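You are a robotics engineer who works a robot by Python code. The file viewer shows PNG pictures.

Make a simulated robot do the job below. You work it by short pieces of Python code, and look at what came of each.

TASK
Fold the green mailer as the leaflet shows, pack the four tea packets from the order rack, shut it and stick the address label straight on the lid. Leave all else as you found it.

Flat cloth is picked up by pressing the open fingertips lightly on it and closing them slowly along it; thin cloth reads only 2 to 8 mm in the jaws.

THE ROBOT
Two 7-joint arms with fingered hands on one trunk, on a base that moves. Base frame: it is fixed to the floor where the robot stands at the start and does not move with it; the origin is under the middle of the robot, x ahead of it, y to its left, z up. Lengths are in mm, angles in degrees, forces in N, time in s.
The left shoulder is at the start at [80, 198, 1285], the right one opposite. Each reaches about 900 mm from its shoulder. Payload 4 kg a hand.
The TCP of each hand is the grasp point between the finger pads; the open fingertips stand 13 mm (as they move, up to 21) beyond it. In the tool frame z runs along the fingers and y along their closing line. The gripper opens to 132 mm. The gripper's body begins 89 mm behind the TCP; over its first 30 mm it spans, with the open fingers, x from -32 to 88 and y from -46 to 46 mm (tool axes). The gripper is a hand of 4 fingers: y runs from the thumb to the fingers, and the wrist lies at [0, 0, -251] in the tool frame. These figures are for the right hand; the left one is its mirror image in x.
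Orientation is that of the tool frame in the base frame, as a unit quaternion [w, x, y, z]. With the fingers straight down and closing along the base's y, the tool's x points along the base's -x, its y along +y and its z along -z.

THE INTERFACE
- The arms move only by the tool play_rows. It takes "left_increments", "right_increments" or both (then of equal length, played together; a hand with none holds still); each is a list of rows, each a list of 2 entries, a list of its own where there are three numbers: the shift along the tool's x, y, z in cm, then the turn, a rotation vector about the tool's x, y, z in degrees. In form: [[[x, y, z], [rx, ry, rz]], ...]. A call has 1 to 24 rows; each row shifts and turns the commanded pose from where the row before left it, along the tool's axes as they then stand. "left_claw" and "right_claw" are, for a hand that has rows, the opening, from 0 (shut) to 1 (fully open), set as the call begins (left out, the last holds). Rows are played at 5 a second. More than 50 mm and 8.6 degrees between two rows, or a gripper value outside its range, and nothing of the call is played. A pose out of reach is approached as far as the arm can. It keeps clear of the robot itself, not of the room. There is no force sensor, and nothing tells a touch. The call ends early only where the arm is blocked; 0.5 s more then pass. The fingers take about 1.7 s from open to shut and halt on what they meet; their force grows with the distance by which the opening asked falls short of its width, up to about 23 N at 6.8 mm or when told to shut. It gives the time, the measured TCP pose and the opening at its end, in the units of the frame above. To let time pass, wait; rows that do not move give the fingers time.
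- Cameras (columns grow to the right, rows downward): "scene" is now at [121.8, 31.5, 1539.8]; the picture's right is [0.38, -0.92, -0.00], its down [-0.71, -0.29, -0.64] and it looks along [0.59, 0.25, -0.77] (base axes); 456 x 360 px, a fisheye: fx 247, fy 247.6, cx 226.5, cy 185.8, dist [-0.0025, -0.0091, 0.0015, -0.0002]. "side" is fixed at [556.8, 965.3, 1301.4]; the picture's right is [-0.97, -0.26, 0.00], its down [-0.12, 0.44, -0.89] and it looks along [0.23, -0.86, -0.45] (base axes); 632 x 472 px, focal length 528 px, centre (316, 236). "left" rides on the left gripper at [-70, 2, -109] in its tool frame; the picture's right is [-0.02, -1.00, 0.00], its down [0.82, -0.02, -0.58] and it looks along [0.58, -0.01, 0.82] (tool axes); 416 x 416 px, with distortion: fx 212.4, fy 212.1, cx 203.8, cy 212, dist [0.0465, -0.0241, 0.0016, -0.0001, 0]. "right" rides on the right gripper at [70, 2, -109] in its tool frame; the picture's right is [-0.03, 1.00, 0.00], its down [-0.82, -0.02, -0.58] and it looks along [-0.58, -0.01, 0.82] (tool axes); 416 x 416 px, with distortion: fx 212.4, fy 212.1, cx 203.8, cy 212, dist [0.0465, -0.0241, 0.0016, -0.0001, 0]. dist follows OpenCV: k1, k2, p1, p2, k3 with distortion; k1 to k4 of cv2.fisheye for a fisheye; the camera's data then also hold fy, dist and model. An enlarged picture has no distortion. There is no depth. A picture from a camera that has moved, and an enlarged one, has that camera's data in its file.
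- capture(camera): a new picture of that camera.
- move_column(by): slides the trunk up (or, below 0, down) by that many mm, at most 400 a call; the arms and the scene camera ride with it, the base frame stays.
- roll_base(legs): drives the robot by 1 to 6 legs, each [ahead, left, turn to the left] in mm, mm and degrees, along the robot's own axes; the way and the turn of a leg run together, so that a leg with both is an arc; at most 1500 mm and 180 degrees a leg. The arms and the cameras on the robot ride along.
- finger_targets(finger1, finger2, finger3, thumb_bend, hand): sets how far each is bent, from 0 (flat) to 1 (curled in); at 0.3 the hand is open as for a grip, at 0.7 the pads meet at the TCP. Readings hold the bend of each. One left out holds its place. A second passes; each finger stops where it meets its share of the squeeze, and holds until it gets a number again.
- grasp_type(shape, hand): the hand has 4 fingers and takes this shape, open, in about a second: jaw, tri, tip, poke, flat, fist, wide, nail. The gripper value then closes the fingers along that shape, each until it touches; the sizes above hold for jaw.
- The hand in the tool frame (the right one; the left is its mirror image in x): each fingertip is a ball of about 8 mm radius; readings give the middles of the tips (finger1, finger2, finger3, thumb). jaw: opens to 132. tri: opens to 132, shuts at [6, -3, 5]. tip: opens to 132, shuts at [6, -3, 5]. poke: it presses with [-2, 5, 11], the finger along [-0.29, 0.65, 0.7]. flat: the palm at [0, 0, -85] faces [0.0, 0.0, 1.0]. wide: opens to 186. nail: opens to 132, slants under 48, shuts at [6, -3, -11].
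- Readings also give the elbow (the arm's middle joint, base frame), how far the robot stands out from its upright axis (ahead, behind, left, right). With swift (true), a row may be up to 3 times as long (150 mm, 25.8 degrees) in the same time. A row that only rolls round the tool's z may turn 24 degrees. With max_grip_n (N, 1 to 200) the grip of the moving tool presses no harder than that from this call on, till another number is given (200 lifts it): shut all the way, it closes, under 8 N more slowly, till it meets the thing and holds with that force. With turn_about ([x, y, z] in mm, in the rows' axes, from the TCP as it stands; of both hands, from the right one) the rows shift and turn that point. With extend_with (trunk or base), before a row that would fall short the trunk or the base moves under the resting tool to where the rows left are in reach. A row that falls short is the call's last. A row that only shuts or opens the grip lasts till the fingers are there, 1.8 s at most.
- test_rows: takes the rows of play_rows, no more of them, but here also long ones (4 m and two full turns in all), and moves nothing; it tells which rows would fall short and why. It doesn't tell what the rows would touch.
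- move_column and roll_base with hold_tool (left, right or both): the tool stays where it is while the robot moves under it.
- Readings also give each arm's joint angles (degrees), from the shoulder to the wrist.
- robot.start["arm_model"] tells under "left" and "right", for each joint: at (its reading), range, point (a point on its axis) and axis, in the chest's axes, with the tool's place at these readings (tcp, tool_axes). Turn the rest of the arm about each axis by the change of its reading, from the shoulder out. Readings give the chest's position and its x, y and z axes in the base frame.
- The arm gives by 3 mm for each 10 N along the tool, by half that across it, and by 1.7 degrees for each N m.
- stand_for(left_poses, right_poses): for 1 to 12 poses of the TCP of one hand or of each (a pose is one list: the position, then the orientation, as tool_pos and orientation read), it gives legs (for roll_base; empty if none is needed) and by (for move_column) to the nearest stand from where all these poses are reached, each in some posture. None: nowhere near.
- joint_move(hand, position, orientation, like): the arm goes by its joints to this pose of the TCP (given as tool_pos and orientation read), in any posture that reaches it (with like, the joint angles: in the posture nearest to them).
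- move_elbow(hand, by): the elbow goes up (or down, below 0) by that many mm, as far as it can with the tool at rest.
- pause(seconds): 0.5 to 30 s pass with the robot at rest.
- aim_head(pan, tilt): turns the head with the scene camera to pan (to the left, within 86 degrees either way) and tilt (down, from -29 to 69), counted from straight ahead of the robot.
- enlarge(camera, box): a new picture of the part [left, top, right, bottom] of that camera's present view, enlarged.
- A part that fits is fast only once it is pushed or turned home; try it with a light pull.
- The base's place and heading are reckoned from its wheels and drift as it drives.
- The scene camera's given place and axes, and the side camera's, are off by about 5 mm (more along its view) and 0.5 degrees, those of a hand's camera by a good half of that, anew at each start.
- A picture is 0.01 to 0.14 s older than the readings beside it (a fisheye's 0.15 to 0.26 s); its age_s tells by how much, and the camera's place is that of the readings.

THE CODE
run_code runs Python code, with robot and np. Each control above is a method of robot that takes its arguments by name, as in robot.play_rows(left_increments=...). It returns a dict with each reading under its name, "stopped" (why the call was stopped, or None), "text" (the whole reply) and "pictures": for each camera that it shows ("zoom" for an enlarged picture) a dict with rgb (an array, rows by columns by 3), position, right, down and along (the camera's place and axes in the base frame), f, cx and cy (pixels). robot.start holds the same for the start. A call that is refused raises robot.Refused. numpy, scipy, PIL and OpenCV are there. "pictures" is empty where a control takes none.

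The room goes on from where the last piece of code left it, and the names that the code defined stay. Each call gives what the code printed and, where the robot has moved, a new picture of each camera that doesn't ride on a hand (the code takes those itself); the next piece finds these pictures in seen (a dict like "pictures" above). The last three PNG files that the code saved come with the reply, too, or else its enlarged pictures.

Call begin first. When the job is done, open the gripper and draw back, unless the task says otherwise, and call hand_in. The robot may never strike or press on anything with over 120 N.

Request:
begin()

```text
The code runs in /workdir/runs/start0.
time: 0.0
left_tool_pos: [364.1, 398.2, 950.3]
left_orientation: [0.001, 0.0, 1.0, 0.001]
left_opening: 132.1
left_shape: jaw
left_bend: [0.3, 0.3, 0.3, 0.3]
left_fingertips: [[-17.9, 73.8, 5.5], [17.9, 74.7, 5.2], [18.2, -73.3, 5.5], [-18.4, -74.8, 4.1]]
left_joint angles: [36.4, -40.8, 96.4, 62.4, 72.3, -161.5, 125.7]
left_elbow: [120.4, 227.7, 1092.1]
right_tool_pos: [386.9, -47.9, 899.8]
right_orientation: [0.001, 0.0, 1.0, 0.0]
right_opening: 132.0
right_shape: jaw
right_bend: [0.3, 0.3, 0.3, 0.3]
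right_fingertips: [[17.8, 74.4, 5.3], [-18.1, 73.6, 5.1], [-18.2, -74.1, 5.4], [18.3, -73.5, 4.7]]
right_joint angles: [-26.9, -33.2, 73.4, 78.6, 105.2, 164.3, 42.2]
right_elbow: [116.9, -178.5, 1037.1]
trunk travel left (down, up): [-694.0, 146.0]
robot x, y, heading: [1.2, 1.0, 0.0]
stands out: [459.0, 275.0, 481.0, 315.0]
chest position: [16.6, 0.1, 1286.4]
chest axes: [[0.9999, 0.0, -0.0119], [0.0, 1.0, -0.0006], [0.0119, 0.0006, 0.9999]]
head pan, tilt: [22.5, 49.7]
at 0 s; pictures: scene, side
```

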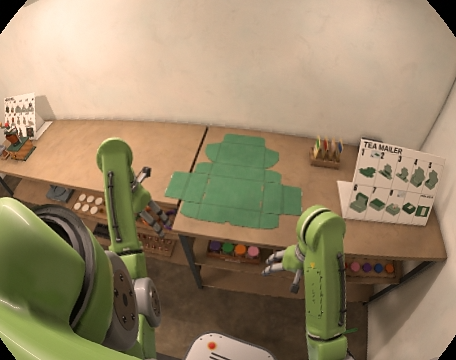

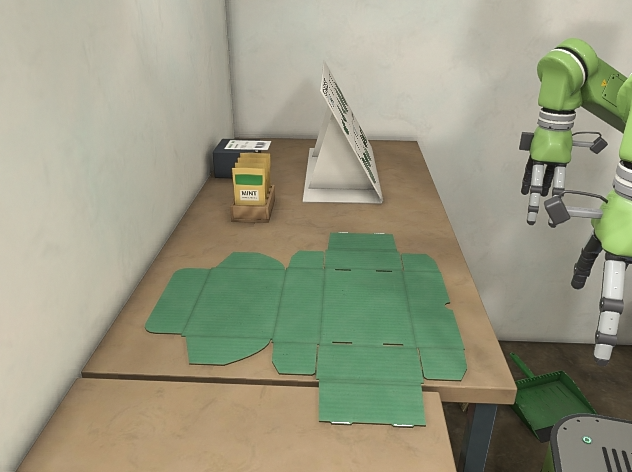

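```python
from PIL import Image
def sv(p,name,scale=1):
    im=Image.fromarray(p['rgb'] if isinstance(p,dict) else p)
    if scale!=1: im=im.resize((int(im.width*scale),int(im.height*scale)),Image.LANCZOS)
    im.save(name)
r=robot.enlarge(camera='scene',box=[335,130,455,235]); print(r['text']); z=r['pictures']['zoom']; print(z['rgb'].shape); sv(z,'a.png')
r=robot.enlarge(camera='scene',box=[160,120,320,245]); sv(r['pictures']['zoom'],'b.png')
r=robot.enlarge(camera='side',box=[190,110,310,230]); sv(r['pictures']['zoom'],'c.png')
print(robot.start.keys()); print(robot.start['arm_model'])
```

```text
2.01 times; it has an f, cx and cy of its own
(456, 456, 3)
dict_keys(['stopped', 'text', 'time', 'left_tool_pos', 'left_orientation', 'left_opening', 'left_shape', 'left_bend', 'left_fingertips', 'left_joint angles', 'left_elbow', 'right_tool_pos', 'right_orientation', 'right_opening', 'right_shape', 'right_bend', 'right_fingertips', 'right_joint angles', 'right_elbow', 'trunk travel left (down, up)', 'robot x, y, heading', 'stands out', 'chest position', 'chest axes', 'head pan, tilt', 'pictures', 'arm_model'])
{'left': {'at': [36.4, -40.81, 96.44, 62.45, 72.31, -161.55, 125.71], 'range': [[-107.0, 107.0], [-66.0, 124.0], [-26.0, 95.0], [2.0, 147.0], [-164.0, 164.0], [-164.0, 164.0], [-172.0, 172.0]], 'point': [[63.6, 196.7, 99.7], [64.8, 196.7, -0.4], [-22.1, 131.7, -128.6], [106.7, 226.0, -192.1], [189.5, 287.2, -176.9], [335.6, 395.8, -77.4], [337.3, 396.0, -147.4]], 'axis': [[-0.0119, -0.0006, 0.9999], [0.5934, -0.8049, 0.0065], [0.5934, -0.8049, 0.0065], [0.5934, -0.8049, 0.0065], [-0.7045, -0.5233, -0.4794], [-0.5174, -0.7044, 0.486], [-0.0233, -0.0032, 0.9997]], 'slides': [False, False, False, False, False, False, False], 'tcp': [341.5, 396.6, -328.7], 'tool_axes':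 [[-0.9997, 0.0007, -0.0233], [0.0006, 1.0, 0.0032], [0.0233, 0.0032, -0.9997]]}, 'right': {'at': [-26.91, -33.24, 73.36, 78.6, 105.17, 164.27, 42.23], 'range': [[-107.0, 107.0], [-66.0, 124.0], [-26.0, 95.0], [2.0, 147.0], [-164.0, 164.0], [-164.0, 164.0], [-172.0, 172.0]], 'point': [[63.6, -198.4, 99.4], [64.8, -198.3, -0.6], [-15.6, -239.9, -142.1], [106.7, -178.4, -245.8], [198.3, -131.8, -229.4], [359.4, -49.6, -127.7], [361.0, -49.4, -197.6]], 'axis': [[0.0119, 0.0006, -0.9999], [0.4525, -0.8918, 0.0048], [0.4525, -0.8918, 0.0048], [0.4525, -0.8918, 0.0048], [0.7762, 0.3965, 0.4901], [0.6526, 0.5826, -0.4844], [0.0229, 0.0016, -0.9997]], 'slides': [False, False, False, False, False, False, False], 'tcp': [365.1, -49.1, -378.9], 'tool_axes': [[-0.9997, 0.0002, -0.0229], [0.0002, 1.0, 0.0016], [0.0229, 0.0016, -0.9997]]}}
at 0 s; pictures: a.png, b.png, c.png
```

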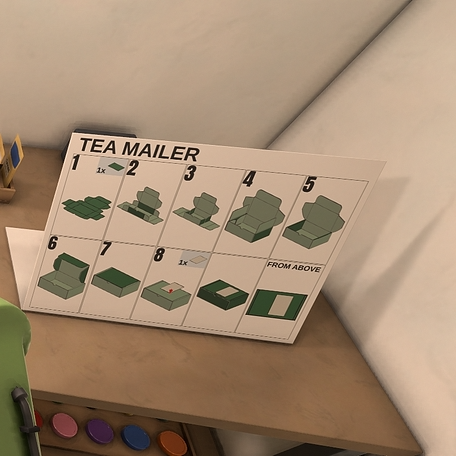

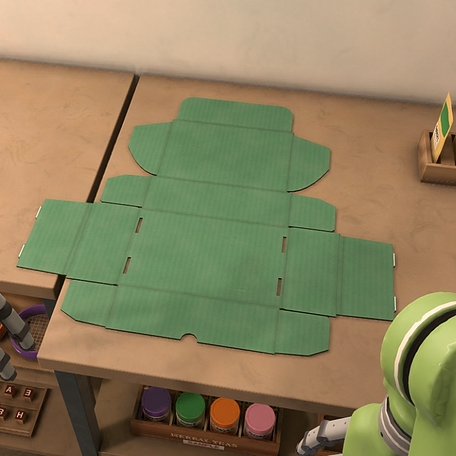

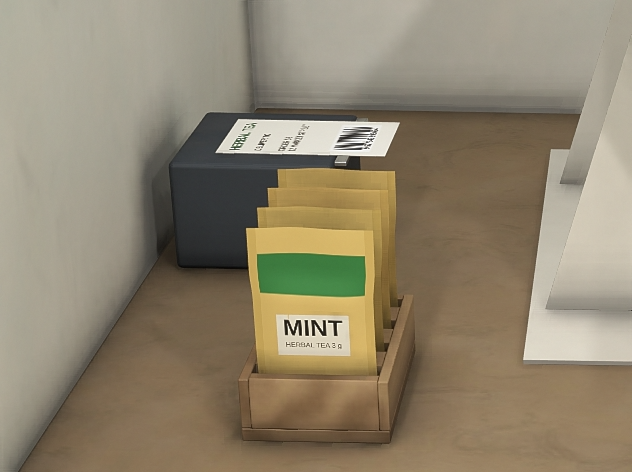

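```python
r=robot.aim_head(pan=-22,tilt=42); print(r['text'])
p=robot.capture(camera='scene')['pictures']['scene']; sv(p,'a.png',2)
```

```text
time: 1.5
left_tool_pos: [364.2, 398.3, 950.8]
left_orientation: [0.0, 0.0, 1.0, 0.001]
left_opening: 132.1
left_shape: jaw
left_bend: [0.3, 0.3, 0.3, 0.3]
left_fingertips: [[-17.9, 73.8, 5.5], [17.9, 74.7, 5.2], [18.2, -73.3, 5.5], [-18.4, -74.8, 4.1]]
left_joint angles: [36.4, -40.8, 96.7, 62.1, 72.4, -161.6, 125.8]
left_elbow: [120.4, 227.7, 1092.1]
right_tool_pos: [387.1, -47.7, 900.0]
right_orientation: [0.0, 0.0, 1.0, 0.0]
right_opening: 132.0
right_shape: jaw
right_bend: [0.3, 0.3, 0.3, 0.3]
right_fingertips: [[17.8, 74.4, 5.3], [-18.1, 73.6, 5.1], [-18.2, -74.1, 5.4], [18.3, -73.5, 4.7]]
right_joint angles: [-26.9, -33.4, 73.7, 78.3, 105.0, 164.4, 42.1]
right_elbow: [118.7, -179.4, 1040.8]
trunk travel left (down, up): [-694.0, 146.0]
robot x, y, heading: [1.2, 1.0, 0.0]
stands out: [459.0, 275.0, 481.0, 315.0]
chest position: [16.7, 0.1, 1286.4]
chest axes: [[0.9999, 0.0, -0.0119], [0.0, 1.0, -0.0006], [0.0119, 0.0006, 0.9999]]
head pan, tilt: [-21.9, 42.0]
at 2 s; pictures: scene, side, a.png
```

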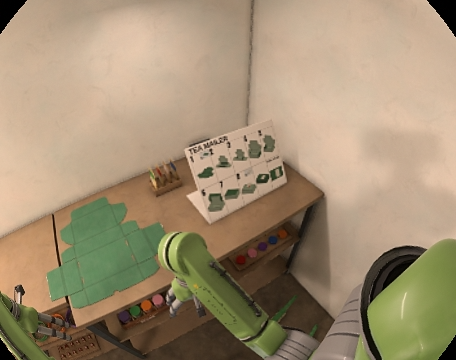

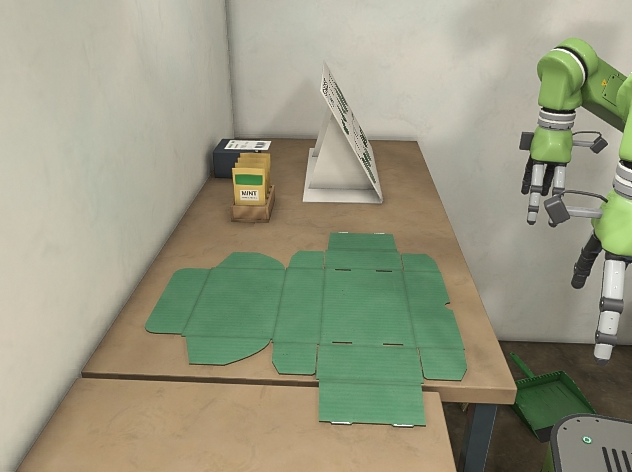

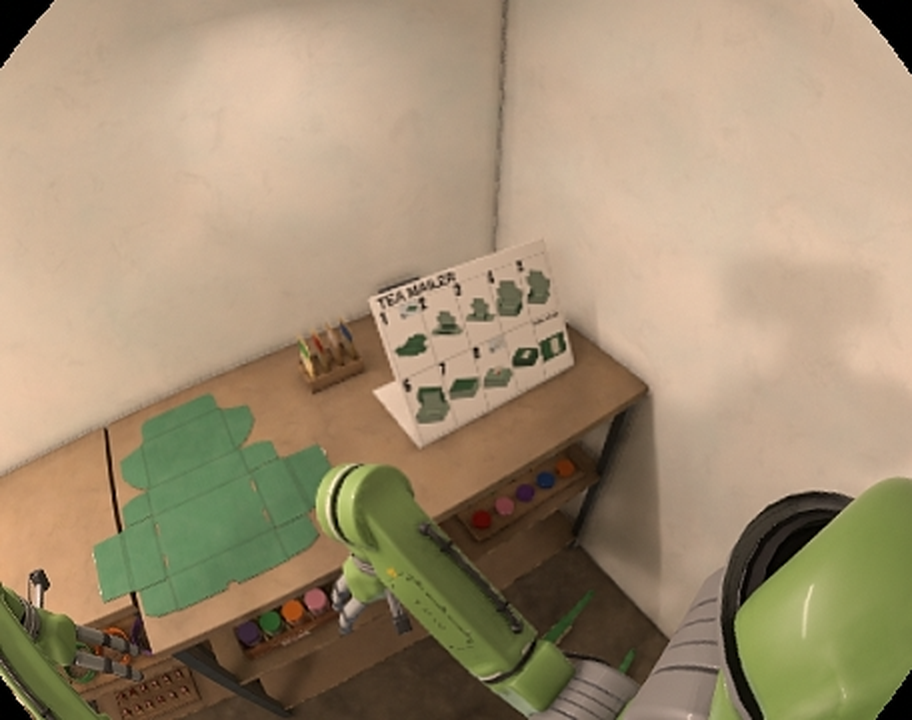

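```python
for n,b in zip('abc',[[190,140,246,196],[226,120,282,176],[198,170,254,226]]):
    r=robot.enlarge(camera='scene',box=b); print(r['text']); sv(r['pictures']['zoom'],n+'.png',2)
```

```text
6.89 times; it has an f, cx and cy of its own
6.89 times; it has an f, cx and cy of its own
6.89 times; it has an f, cx and cy of its own
at 2 s; pictures: a.png, b.png, c.png
```

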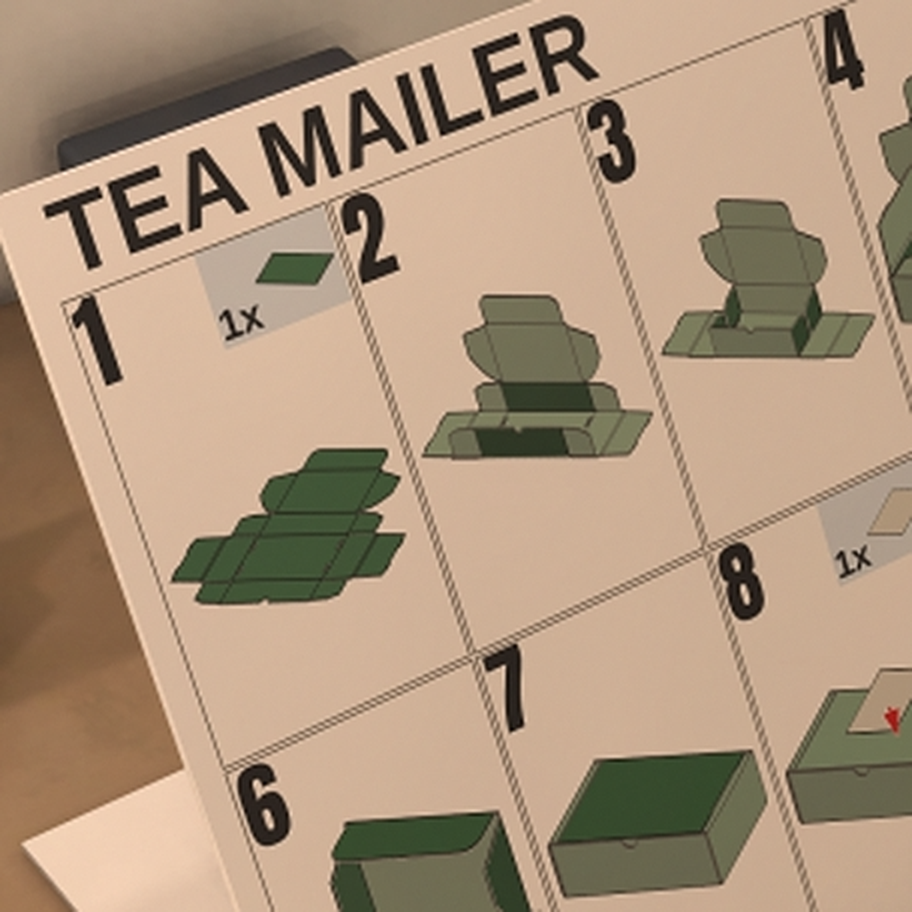

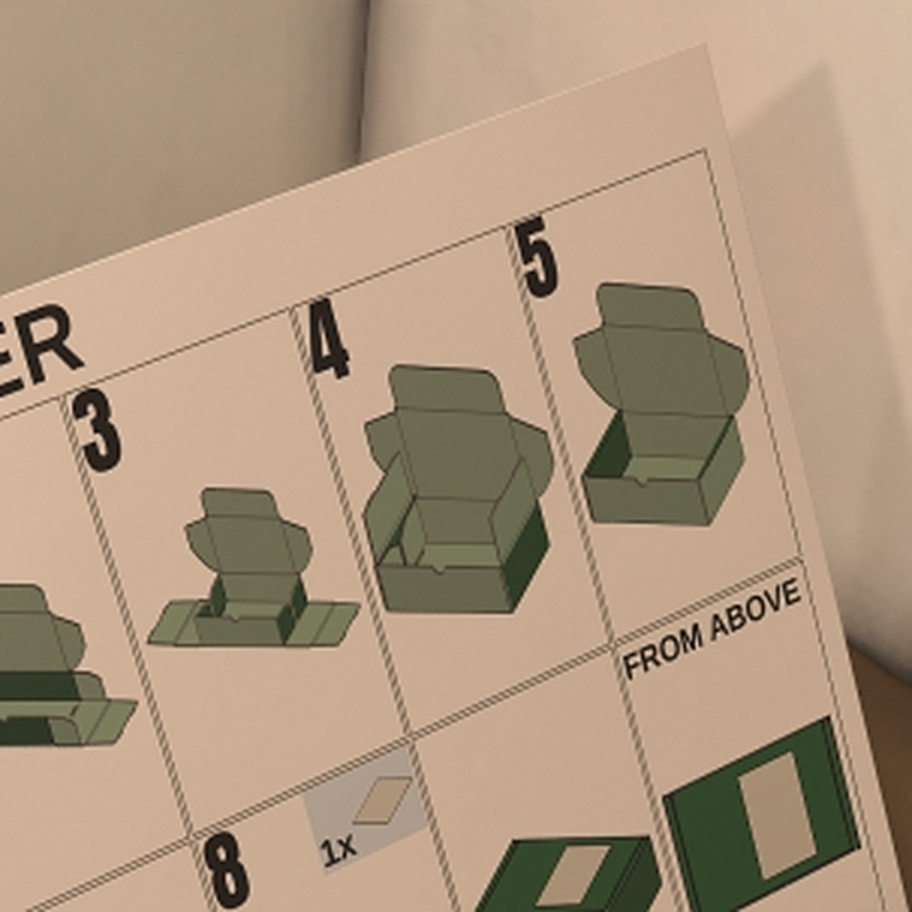

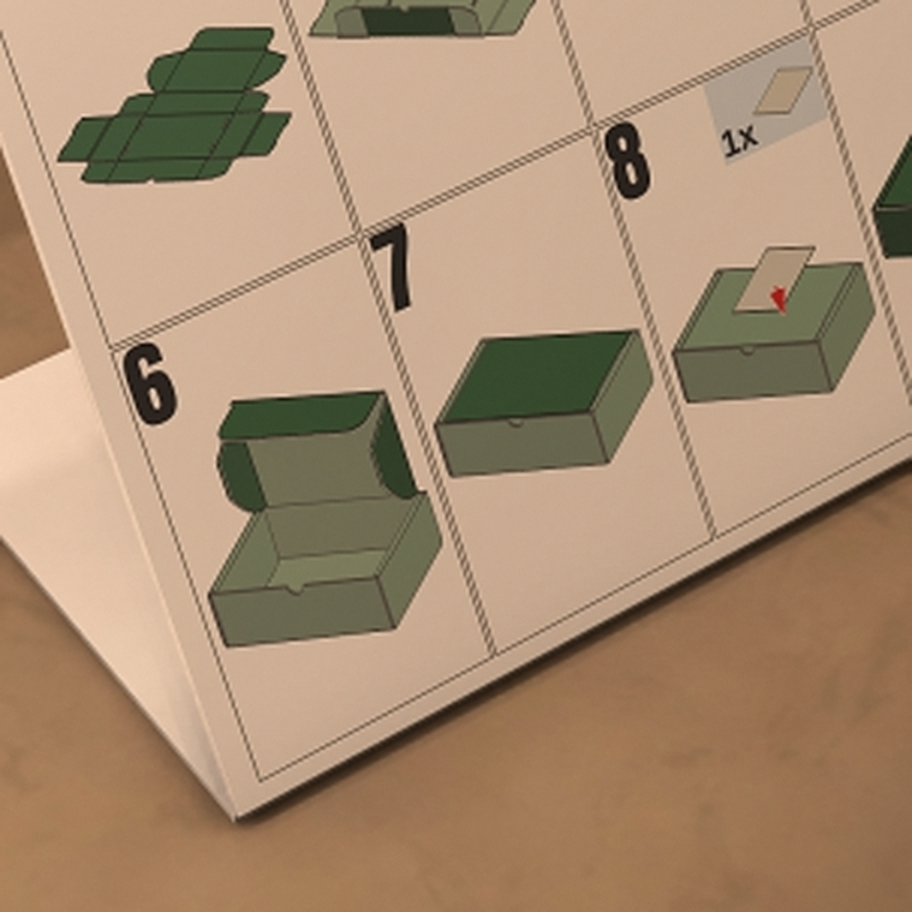

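```python
r=robot.enlarge(camera='scene',box=[238,150,294,206]); sv(r['pictures']['zoom'],'a.png',2)
r=robot.aim_head(pan=15,tilt=52)
p=robot.capture(camera='scene')['pictures']['scene']; sv(p,'b.png',2)
print({k:v for k,v in p.items() if k!='rgb'})
r=robot.enlarge(camera='side',box=[130,190,490,460]); z=r['pictures']['zoom']; sv(z,'c.png',2)
print({k:v for k,v in z.items() if k!='rgb'})
```

```text
{'position': array([ 122.8,   21. , 1536.5]), 'right': array([ 0.2595, -0.9657, -0.0025]), 'down': array([-0.769 , -0.2051, -0.6054]), 'along': array([ 0.5842,  0.159 , -0.7959]), 'f': 247.0, 'cx': 226.5, 'cy': 185.8, 'fy': 247.6, 'dist': array([-0.0025, -0.0091,  0.0015, -0.0002]), 'model': 'fisheye', 'age_s': 0.233}
{'position': array([ 556.8,  965.3, 1301.4]), 'right': array([-0.9655, -0.2604,  0.    ]), 'down': array([-0.1182,  0.4382, -0.8911]), 'along': array([ 0.2321, -0.8603, -0.4538]), 'f': 923.4, 'cx': 326.5, 'cy': 80.4, 'age_s': 0.124}
at 3 s; pictures: scene, side, a.png, b.png, c.png
```

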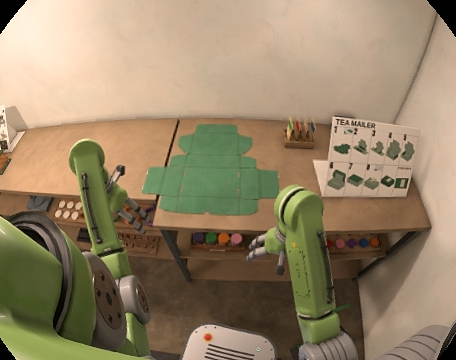

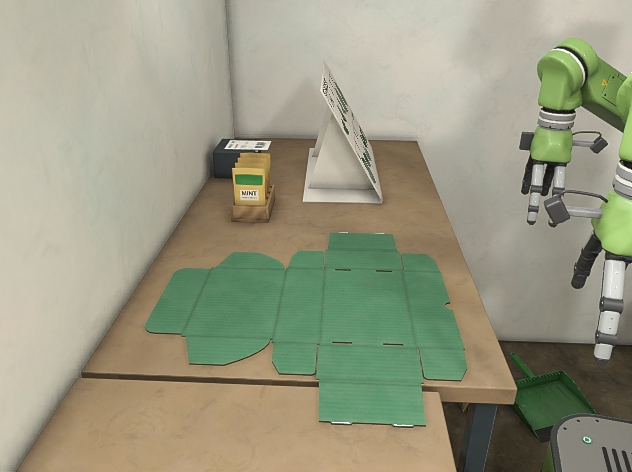

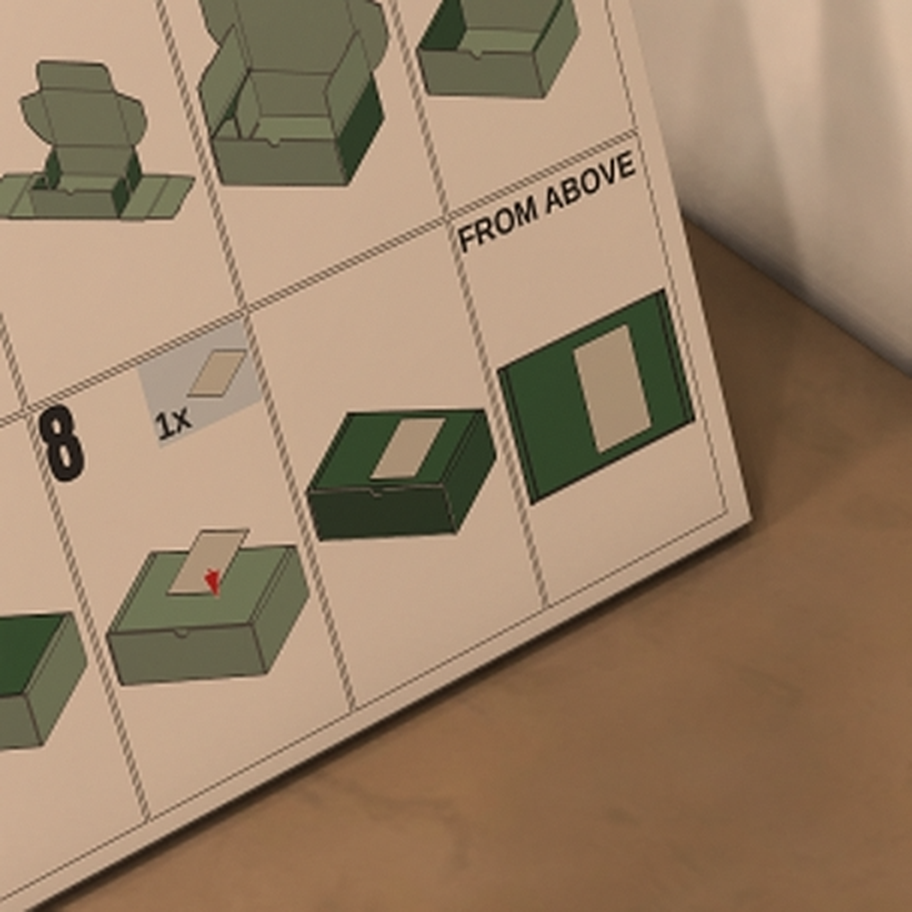

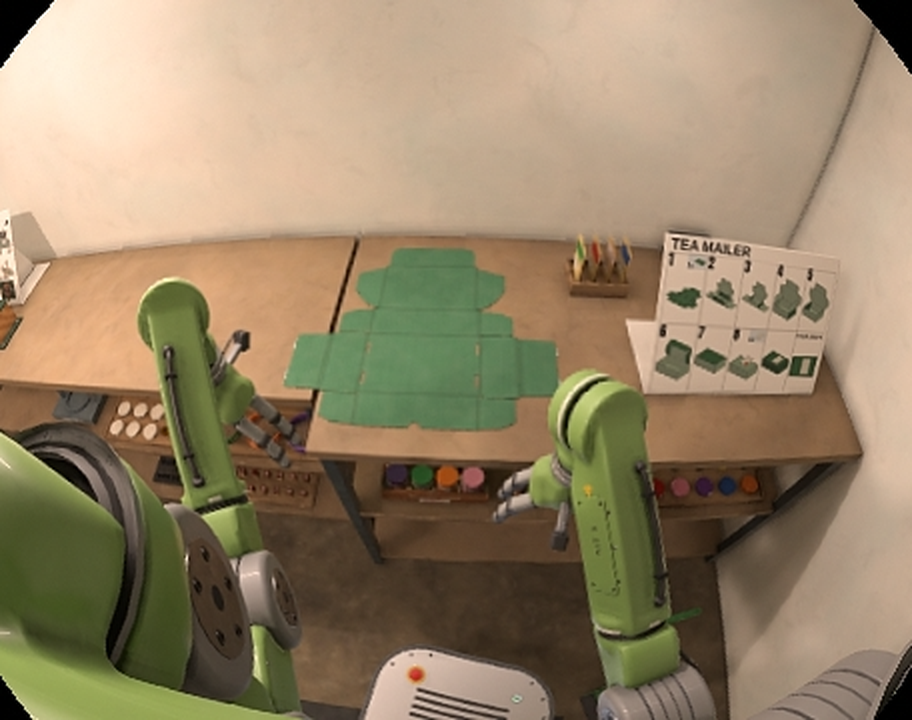

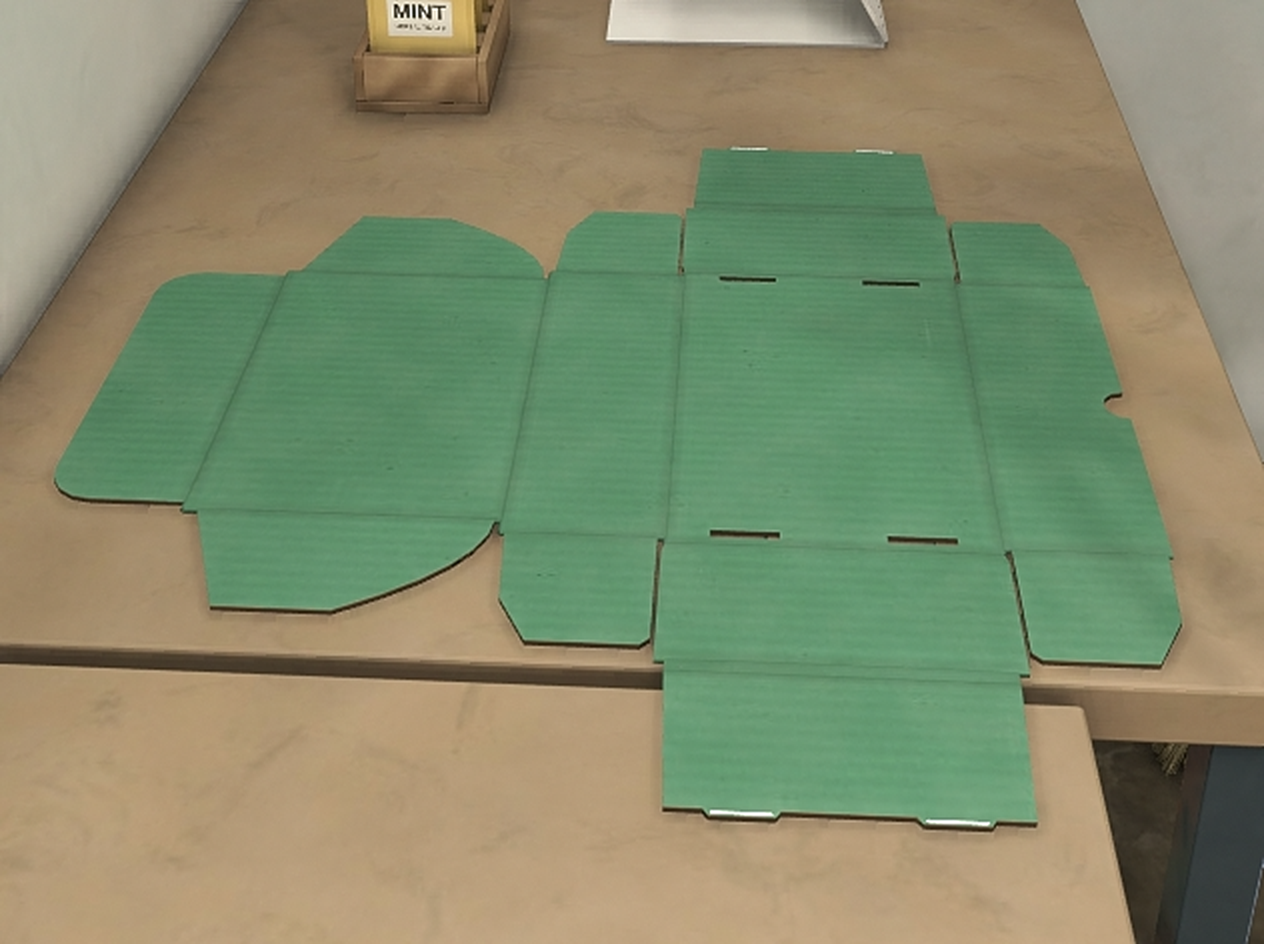

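```python
import cv2, time
from scipy.spatial.transform import Rotation as Rot
def camR(p): return np.array([p['right'],p['down'],p['along']],float).T
def ray(p,uv):
    u,v=uv
    K=np.array([[p['f'],0,p['cx']],[0,p.get('fy',p['f']),p['cy']],[0,0,1.]])
    pt=np.array([[[u,v]]],float)
    if p.get('model')=='fisheye':
        x,y=cv2.fisheye.undistortPoints(pt,K,np.array(p['dist'],float))[0,0]
    elif 'dist' in p and p['dist'] is not None:
        x,y=cv2.undistortPoints(pt,K,np.array(p['dist'],float))[0,0]
    else:
        x,y=(u-K[0,2])/K[0,0],(v-K[1,2])/K[1,1]
    d=camR(p)@np.array([x,y,1.]); return np.array(p['position'],float),d/np.linalg.norm(d)
def proj(p,X):
    X=np.atleast_2d(np.array(X,float))
    K=np.array([[p['f'],0,p['cx']],[0,p.get('fy',p['f']),p['cy']],[0,0,1.]])
    c=(X-np.array(p['position']))@camR(p)
    if p.get('model')=='fisheye':
        return cv2.fisheye.projectPoints(c.reshape(-1,1,3),np.zeros(3),np.zeros(3),K,np.array(p['dist'],float))[0].reshape(-1,2)
    d=np.array(p['dist'],float) if p.get('dist') is not None else np.zeros(5)
    return cv2.projectPoints(c.reshape(-1,1,3),np.zeros(3),np.zeros(3),K,d)[0].reshape(-1,2)
def onz(p,uv,z):
    o,d=ray(p,uv); return o+d*(z-o[2])/d[2]
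def tri(*obs):
    A=np.zeros((3,3));b=np.zeros(3);rs=[]
    for p,uv in obs:
        o,d=ray(p,uv);M=np.eye(3)-np.outer(d,d);A+=M;b+=M@o;rs.append((o,M))
    X=np.linalg.solve(A,b); return X,[round(float(np.linalg.norm(M@(X-o))),1) for o,M in rs]
np.set_printoptions(precision=1,suppress=True,linewidth=150)
zs=z
zc=robot.enlarge(camera='scene',box=[138,100,283,235])['pictures']['zoom']; sv(zc,'a.png',2)
print({k:v for k,v in zc.items() if k!='rgb'})
for h in ('left','right'):
    q=robot.capture(camera=h)['pictures'][h]; sv(q,h+'.png',2)
```

```text
{'position': array([ 122.8,   21. , 1536.5]), 'right': array([ 0.3, -1. , -0. ]), 'down': array([-0.8, -0.2, -0.6]), 'along': array([ 0.6,  0.2, -0.8]), 'f': 718.3, 'cx': 281.2, 'cy': 288.2, 'age_s': 0.233}
at 3 s; pictures: a.png, left.png, right.png
```

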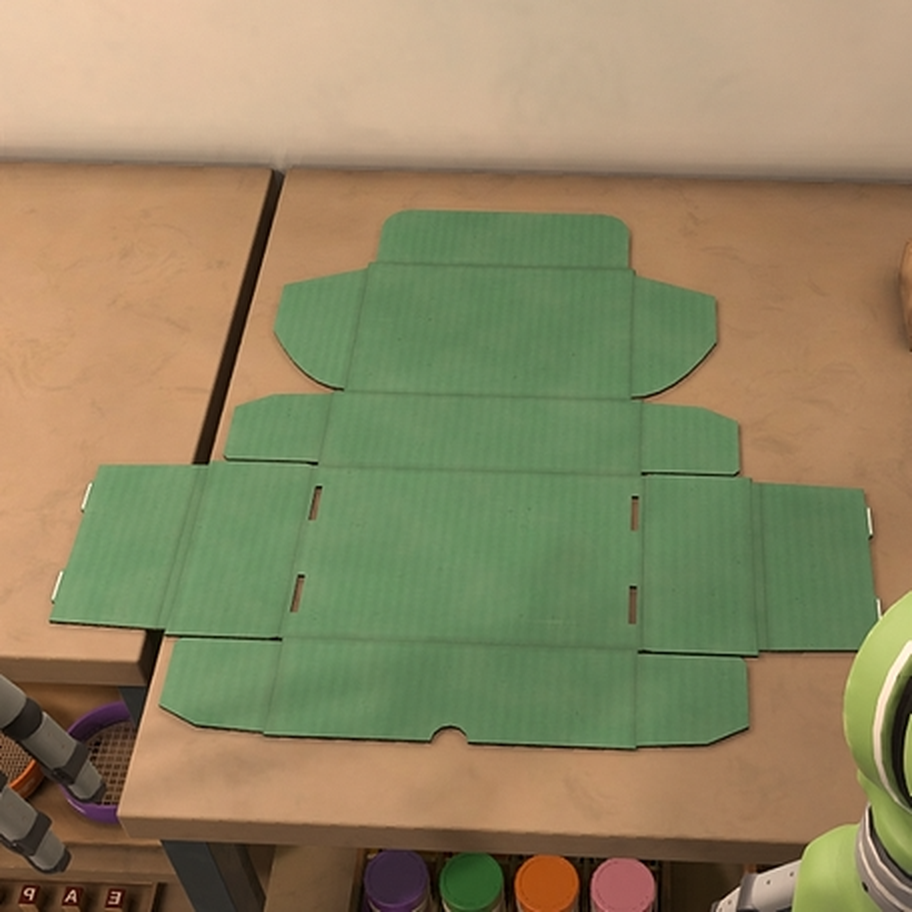

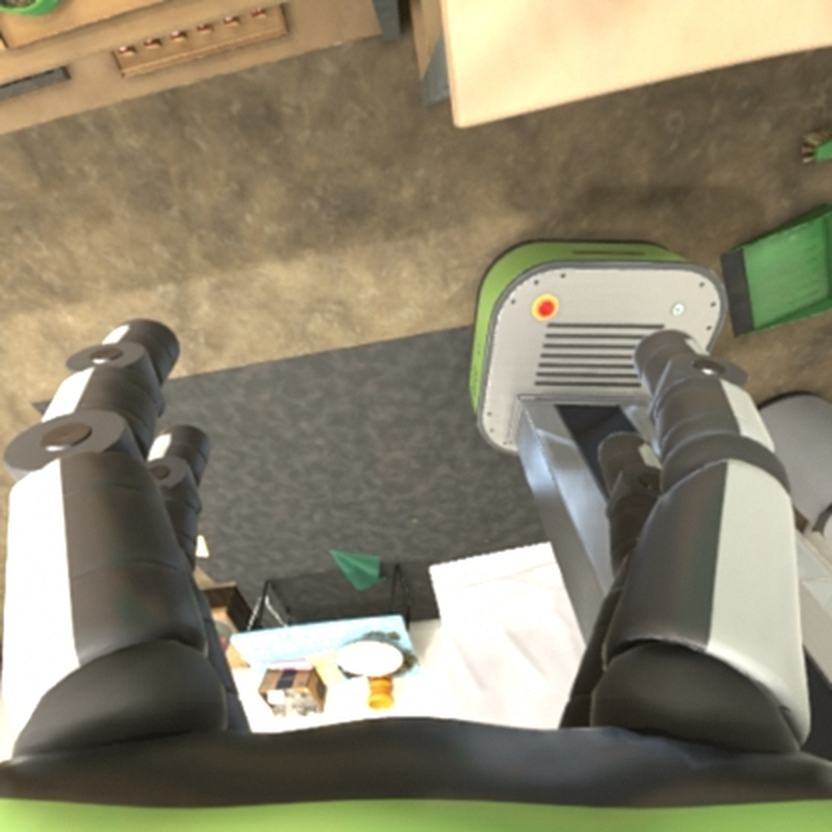

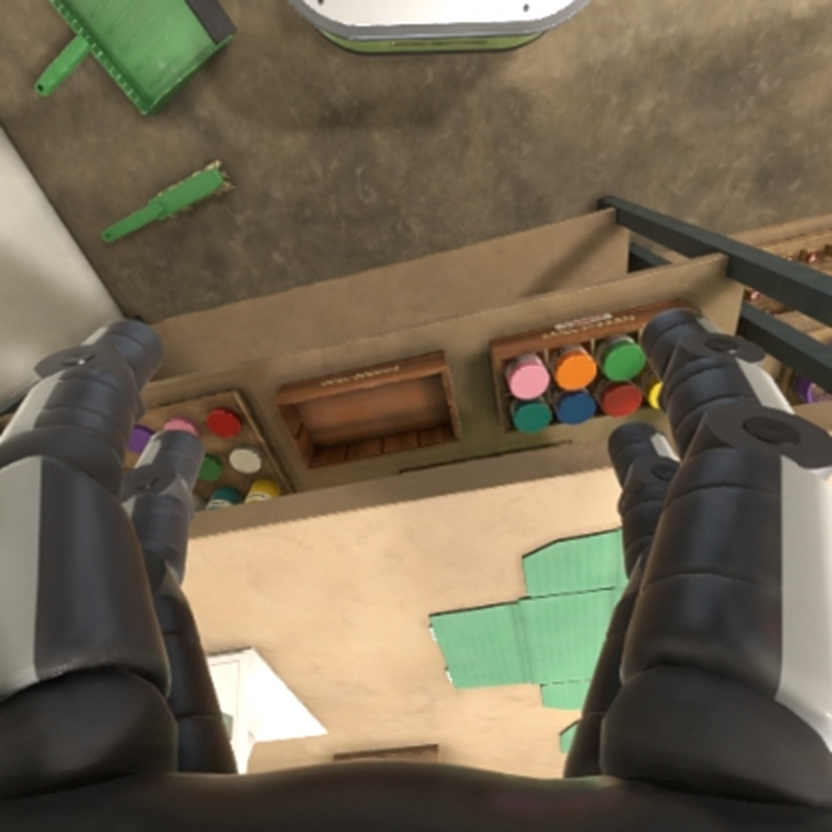

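```python
def h2(u,v): return ((u+0.5)/2-0.5,(v+0.5)/2-0.5)
pairs={
'slotLF':((297,593),(922,539)),
'slotLB':((315,502),(745,533)),
'slotRF':((633,604),(890,283)),
'slotRB':((635,513),(748,278)),
'frontL':((264,733),(1172,557)),
'frontR':((635,747),(1089,287)),
'innerL_F':((50,620),(1037,823)),
'innerL_B':((100,464),(663,807)),
'innerR_B':((863,488),(702,149)),
'lidL':((369,262),(183,510)),
'lidR':((635,270),(288,271)),
'notch':((450,726),(1104,402)),
}
for k,(a,b) in pairs.items():
    X,e=tri((zc,h2(*a)),(zs,h2(*b))); print(k,X,e)
```

```text
slotLF [608.8 328.9 799.8] [1.4, 1.4]
slotLB [682.7 345.1 800.3] [1.2, 1.2]
slotRF [654.8 119.5 799.7] [0.5, 0.5]
slotRB [728.1 135.4 800.4] [0.8, 0.8]
frontL [506.2 310.4 798.2] [0.5, 0.5]
frontR [553.2  94.3 798.9] [0.1, 0.1]
innerL_F [549.1 472.8 798.1] [0.8, 0.8]
innerL_B [677.7 500.9 798.8] [1.1, 1.1]
innerR_B [788.8  -8.2 800.1] [0.3, 0.3]
lidL [922.7 392.9 799.6] [1.4, 1.4]
lidR [967.1 191.7 799.3] [1.6, 1.6]
notch [539.2 204.  800.1] [1.2, 1.2]
at 3 s; pictures: none, as the robot has not moved
```

```python
from PIL import ImageDraw
def ortho(p,O,ang,z,ur,vr,s=2.0,grid=50):
    # picture: up=+u (blank's depth axis), left=+v
    a=np.radians(ang); eu=np.array([np.cos(a),np.sin(a),0]); ev=np.array([-np.sin(a),np.cos(a),0])
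    us=np.arange(ur[1],ur[0],-1/s); vs=np.arange(vr[1],vr[0],-1/s)
    U,V=np.meshgrid(us,vs,indexing='ij')
    X=np.array([O[0],O[1],z])+U[...,None]*eu+V[...,None]*ev
    uv=proj(p,X.reshape(-1,3)).reshape(U.shape+(2,)).astype(np.float32)
    im=Image.fromarray(cv2.remap(p['rgb'],uv[...,0],uv[...,1],cv2.INTER_CUBIC))
    d=ImageDraw.Draw(im)
    if grid:
        for u in range(int(np.ceil(ur[0]/grid))*grid,int(ur[1])+1,grid):
            y=(ur[1]-u)*s; d.text((2,y-5),str(u),fill=(0,0,255))
            for v in range(int(np.ceil(vr[0]/grid))*grid,int(vr[1])+1,grid):
                x=(vr[1]-v)*s; d.line([x-3,y,x+3,y],fill=(255,0,0)); d.line([x,y-3,x,y+3],fill=(255,0,0))
        for v in range(int(np.ceil(vr[0]/grid))*grid,int(vr[1])+1,grid):
            d.text(((vr[1]-v)*s-8,2),str(v),fill=(0,0,255))
    return im
O=np.array([668.6,232.2]); ANG=12.3
ortho(zc,O,ANG,799.5,(-220,420),(-300,300),2).save('a.png')
ortho(zs,O,ANG,799.5,(-220,420),(-300,300),2).save('b.png')
```

```text
at 3 s; pictures: a.png, b.png
```

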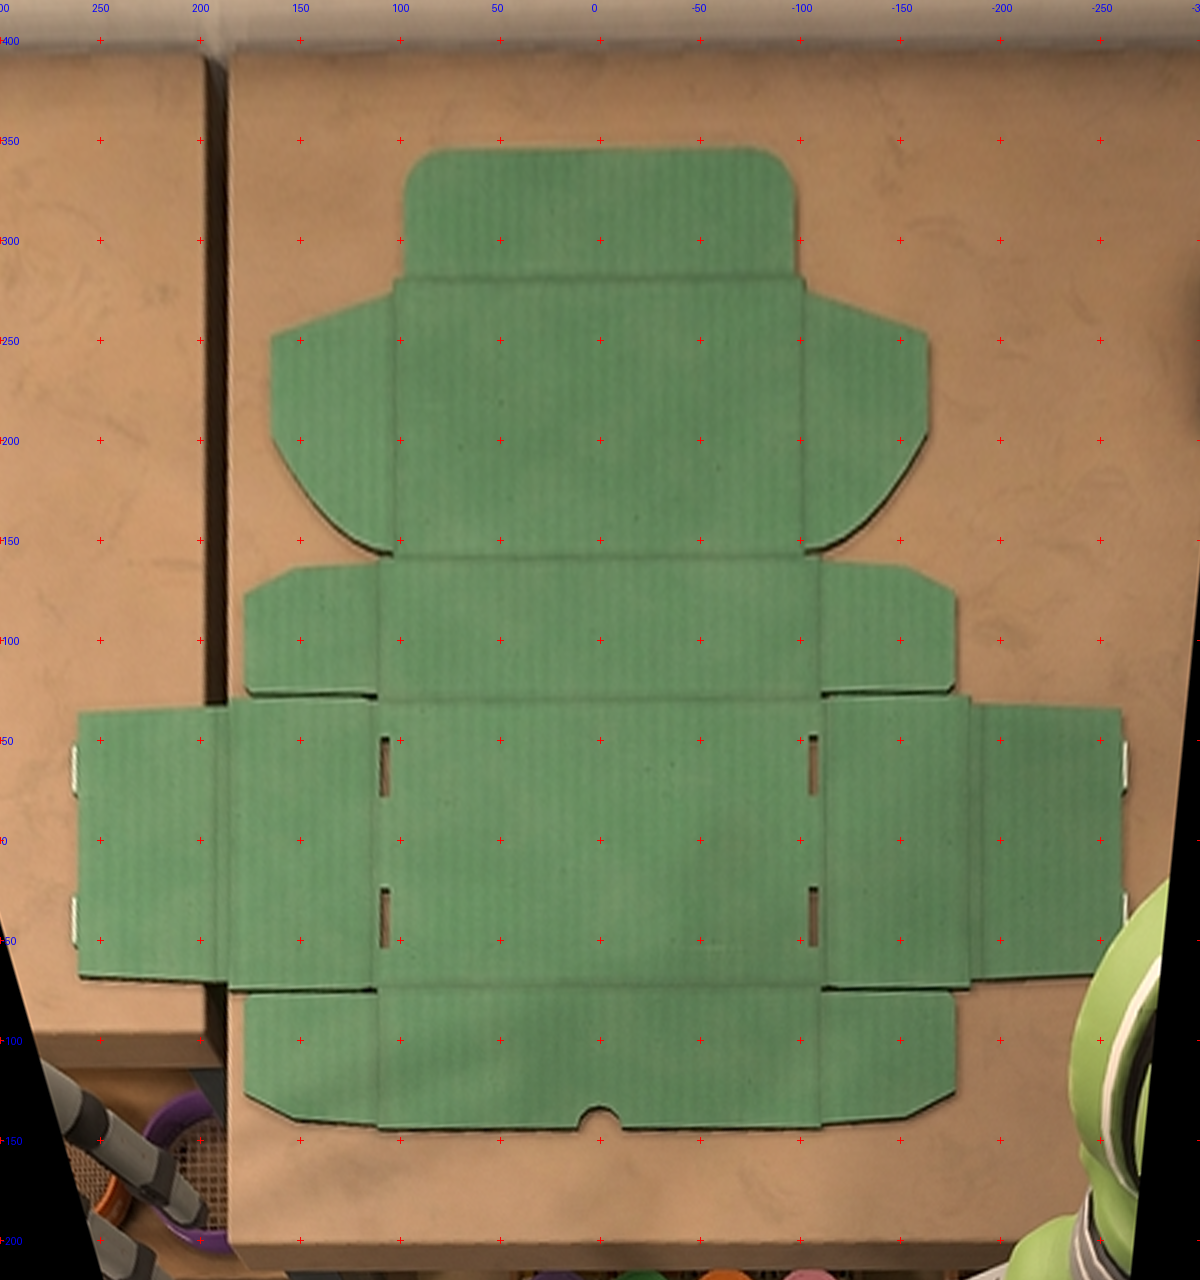

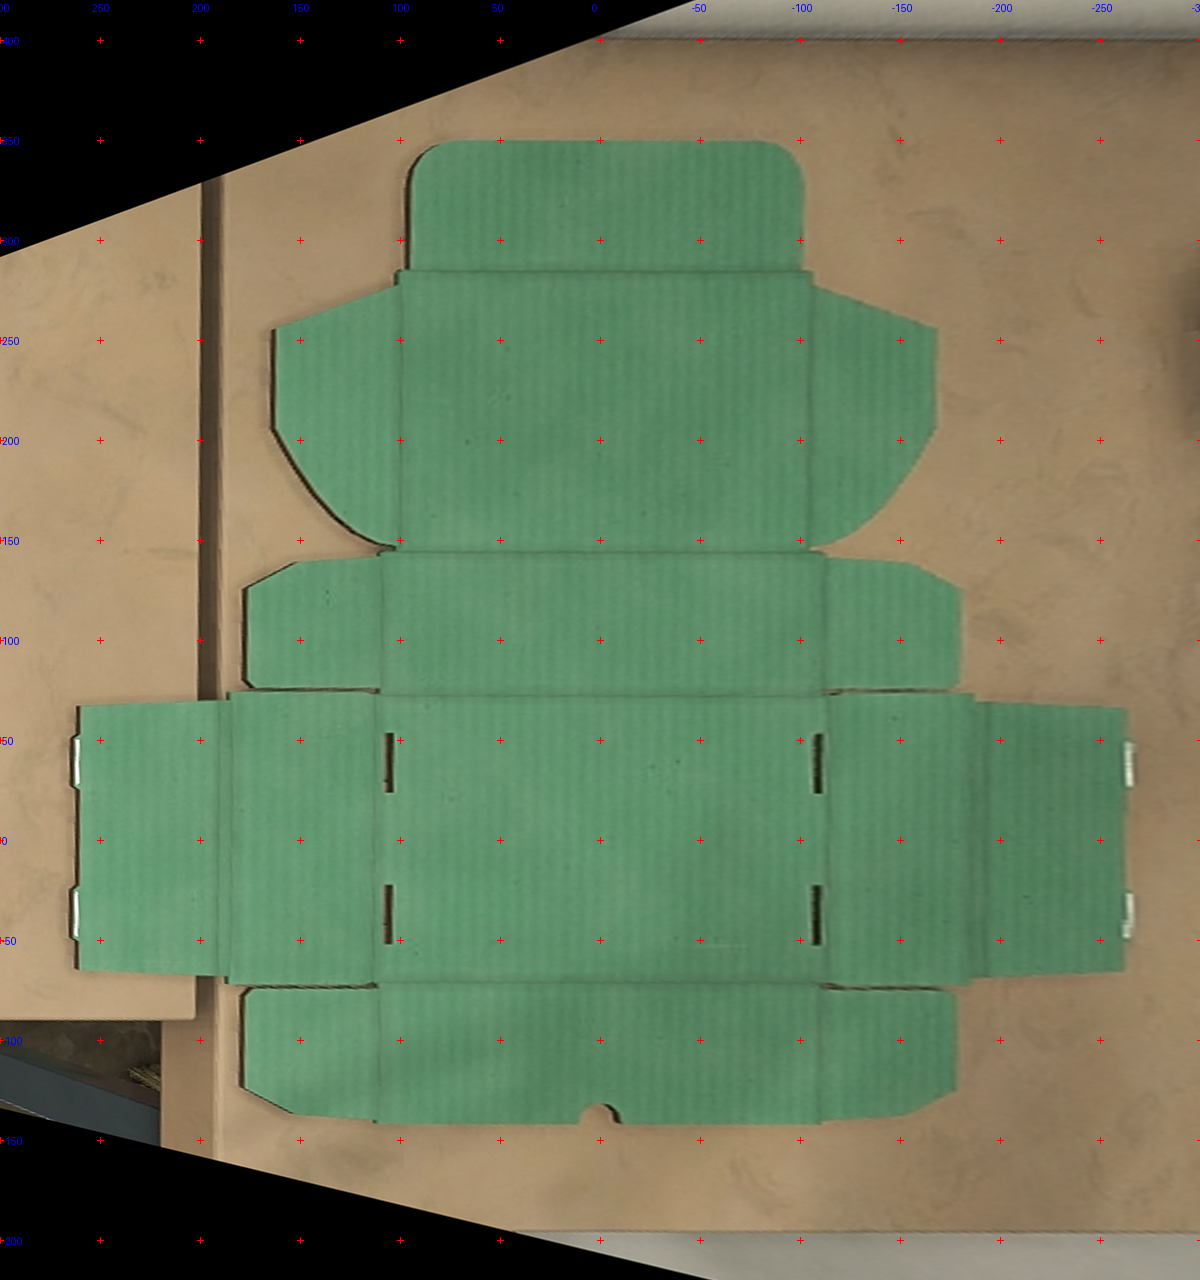

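```python
def Rz(a): return Rot.from_euler('z',a,degrees=True).as_matrix()
def Ry(a): return Rot.from_euler('y',a,degrees=True).as_matrix()
def Rx(a): return Rot.from_euler('x',a,degrees=True).as_matrix()
def q2R(q): return Rot.from_quat([q[1],q[2],q[3],q[0]]).as_matrix()
def R2q(R):
    q=Rot.from_matrix(R).as_quat(); return [float(q[3]),float(q[0]),float(q[1]),float(q[2])]
WO=np.array([668.6,232.2,0.]); WR=Rz(12.3)
def toW(p): return (np.array(p,float)-WO)@WR
def toB(p): return np.array(p,float)@WR.T+WO
last=dict(robot.start)
def upd(r):
    for k,v in r.items(): last[k]=v
    if r.get('stopped'): print('STOPPED:',r['stopped'])
    return r
def meas(h): return toW(last[h+'_tool_pos']), WR.T@q2R(last[h+'_orientation'])
def tips(h):
    p,R=meas(h); return p+np.array(last[h+'_fingertips'])@R.T
def camW(p):
    q=dict(p); q['position']=toW(p['position'])
    for k in ('right','down','along'): q[k]=np.array(p[k])@WR
    return q
def cap(c): return camW(robot.capture(camera=c)['pictures'][c])
def zoom(c,box): return camW(robot.enlarge(camera=c,box=[int(b) for b in box])['pictures']['zoom'])
r=upd(robot.pause(seconds=0.5))
x,y,hd=last['robot x, y, heading']
tgt=toB([-560,0,0]); print(tgt)
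r=upd(robot.roll_base(legs=[[0,0,12.3]]))
x,y,hd=last['robot x, y, heading']; d=Rz(hd).T@(tgt-np.array([x,y,0])); print(x,y,hd,d)
r=upd(robot.roll_base(legs=[[float(d[0]),float(d[1]),0]]))
r=upd(robot.aim_head(pan=0,tilt=55))
print(r['text'])
```

```text
[121.5 112.9   0. ]
4.8 -1.3 12.4 [138.5  86.5   0. ]
time: 8.1
left_tool_pos: [387.3, 578.6, 952.3]
left_orientation: [-0.001, -0.109, 0.994, 0.001]
left_opening: 132.1
left_shape: jaw
left_bend: [0.3, 0.3, 0.3, 0.3]
left_fingertips: [[-17.9, 73.8, 5.5], [17.9, 74.7, 5.2], [18.2, -73.3, 5.5], [-18.4, -74.8, 4.1]]
left_joint angles: [36.2, -40.9, 97.2, 61.7, 72.4, -161.7, 126.0]
left_elbow: [180.6, 357.9, 1097.6]
right_tool_pos: [504.8, 149.1, 900.9]
right_orientation: [-0.001, -0.108, 0.994, 0.001]
right_opening: 132.0
right_shape: jaw
right_bend: [0.3, 0.3, 0.3, 0.3]
right_fingertips: [[17.8, 74.4, 5.3], [-18.1, 73.6, 5.1], [-18.2, -74.1, 5.4], [18.3, -73.5, 4.7]]
right_joint angles: [-26.8, -33.4, 74.1, 78.1, 105.0, 164.5, 41.9]
right_elbow: [272.8, -35.0, 1040.1]
trunk travel left (down, up): [-694.0, 146.0]
robot x, y, heading: [115.3, 112.5, 12.4]
stands out: [460.0, 275.0, 481.0, 315.0]
chest position: [129.8, 117.4, 1287.1]
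chest axes: [[0.9766, 0.2149, -0.012], [-0.2149, 0.9766, -0.0007], [0.0116, 0.0033, 0.9999]]
head pan, tilt: [0.0, 55.1]
at 8 s; pictures: scene, side
```

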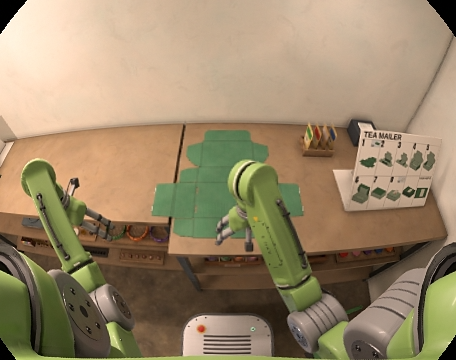

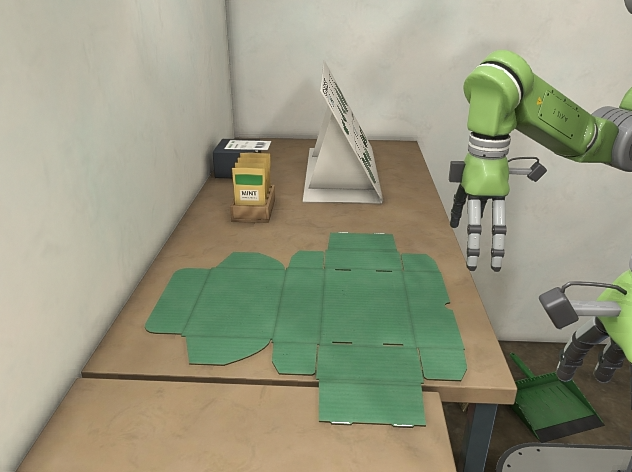

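```python
from scipy.spatial.transform import Slerp
cmd={h:meas(h) for h in ('left','right')}
def sync(h=None):
    for k in ([h] if h else ['left','right']): cmd[k]=meas(k)
def interp(a,b,n):
    (p0,R0),(p1,R1)=a,b
    rv=Rot.from_matrix(R0.T@R1).as_rotvec()
    return [(p0+(p1-p0)*i/n, R0@Rot.from_rotvec(rv*i/n).as_matrix()) for i in range(1,n+1)]
def nsteps(a,b,mm,dg):
    return max(1,int(np.ceil(max(np.linalg.norm(b[0]-a[0])/mm, np.degrees(Rot.from_matrix(a[1].T@b[1]).magnitude())/dg)-1e-9)))
def rows_of(start,poses):
    p,R=start; out=[]
    for q,S in poses:
        out.append([[float(x) for x in R.T@(q-p)/10],[float(x) for x in Rot.from_matrix(R.T@S).as_rotvec(degrees=True)]]); p,R=q,S
    return out
def norm_wp(h,w,prev):
    if isinstance(w,tuple) and len(w)==2: 
        return (prev[0] if w[0] is None else np.array(w[0],float), prev[1] if w[1] is None else np.array(w[1],float))
    return (np.array(w,float),prev[1])
def plan(L,R_,mm,dg):
    W={h:w for h,w in (('left',L),('right',R_)) if w is not None}
    n=max(len(w) for w in W.values()); cur={h:cmd[h] for h in W}; P={h:[] for h in W}
    for i in range(n):
        nx={h:(norm_wp(h,W[h][i],cur[h]) if i<len(W[h]) else cur[h]) for h in W}
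        k=max(nsteps(cur[h],nx[h],mm,dg) for h in W)
        for h in W: P[h]+=interp(cur[h],nx[h],k); cur[h]=nx[h]
    return P
def go(L=None,R=None,mm=30,dg=7.5,lc=None,rc=None,quiet=False,**kw):
    P=plan(L,R,mm,dg); n=len(next(iter(P.values()))); ok=True
    for s in range(0,n,24):
        a=dict(kw)
        for h in P: a[h+'_increments']=rows_of(cmd[h],P[h][s:s+24])
        if s==0:
            if lc is not None: a['left_claw']=float(lc)
            if rc is not None: a['right_claw']=float(rc)
        r=upd(robot.play_rows(**a))
        for h in P: cmd[h]=P[h][min(n,s+24)-1]
        if r.get('stopped'):
            print(r['text'][:400]); 
            for h in P: sync(h)
            ok=False; break
    if not quiet:
        for h in P: stat(h)
    return ok
def stat(h):
    p,R=meas(h); print(h,'p',p,'err',p-cmd[h][0],'rot',Rot.from_matrix(R@cmd[h][1].T).as_rotvec(degrees=True),'open',last[h+'_opening'],'t',last['time'])
def test(L=None,R=None):
    P=plan(L,R,60,20); a={}
    n=len(next(iter(P.values())))
    if n>24: P=plan(L,R,1000,170)
    for h in P: a[h+'_increments']=rows_of(cmd[h],P[h])
    r=robot.test_rows(**a); print(r['text']); return r
def shape(h,s): 
    upd(robot.grasp_type(shape=s,hand=h))
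def claw(h,c,**kw):
    a={h+'_increments':[[[0,0,0],[0,0,0]]],h+'_claw':float(c)}; a.update(kw); upd(robot.play_rows(**a))
def fing(h,f1=None,f2=None,f3=None,th=None):
    a={k:float(v) for k,v in dict(finger1=f1,finger2=f2,finger3=f3,thumb_bend=th).items() if v is not None}
    upd(robot.finger_targets(hand=h,**a))
def finfo(h): print(h,last[h+'_shape'],last[h+'_opening'],last[h+'_bend'],last[h+'_fingertips'])
DOWN=np.array([[-1,0,0],[0,1,0],[0,0,-1.]])
for h in ('left','right'): print(h,meas(h))
print(toW(list(last['robot x, y, heading'][:2])+[0]))
go(R=[([-60,60,920],Rz(90)@DOWN)])
shape('right','nail'); finfo('right')
for c in (0.4,0.3,0.2,0.1,0):
    claw('right',c); finfo('right')
claw('right',0.25)
```

```text
left (array([-201. ,  398.4,  952.3]), array([[-1., -0., -0.],
       [-0.,  1.,  0.],
       [ 0.,  0., -1.]]))
right (array([-177.7,  -46.3,  900.9]), array([[-1., -0., -0.],
       [-0.,  1.,  0.],
       [ 0.,  0., -1.]]))
[-566.1    0.9    0. ]
right p [-59.9  60.4 921. ] err [0.1 0.4 1. ] rot [-0.2  0.4 -0.1] open 132.0 t 11.0
right nail 132.0 [0.3, 0.3, 0.3, 0.3] [[17.8, 74.4, 5.3], [-18.1, 73.6, 5.1], [-18.2, -74.1, 5.4], [18.3, -73.5, 4.7]]
right nail 52.3 [0.57, 0.57, 0.57, 0.4] [[18.5, 34.4, -7.1], [-18.0, 33.9, -7.5], [-17.5, -34.4, -7.1], [17.5, -33.7, -7.3]]
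right nail 40.6 [0.62, 0.62, 0.62, 0.46] [[18.4, 27.5, -11.2], [-17.1, 28.8, -11.6], [-17.9, -27.8, -10.8], [17.8, -29.4, -11.0]]
right nail 26.0 [0.69, 0.69, 0.69, 0.51] [[18.1, 19.9, -11.1], [-18.4, 20.0, -10.6], [-17.8, -20.3, -11.5], [17.4, -22.5, -11.0]]
right nail 12.0 [0.73, 0.73, 0.73, 0.56] [[17.9, 12.6, -11.8], [-17.9, 11.3, -11.9], [-18.0, -12.1, -11.3], [18.0, -14.4, -11.8]]
right nail 0.0 [0.76, 0.76, 0.76, 0.85] [[17.7, 5.5, -11.7], [-18.9, 6.5, -11.3], [-17.6, -5.7, -10.4], [18.0, -5.3, -11.8]]
at 20 s; pictures: scene, side
```

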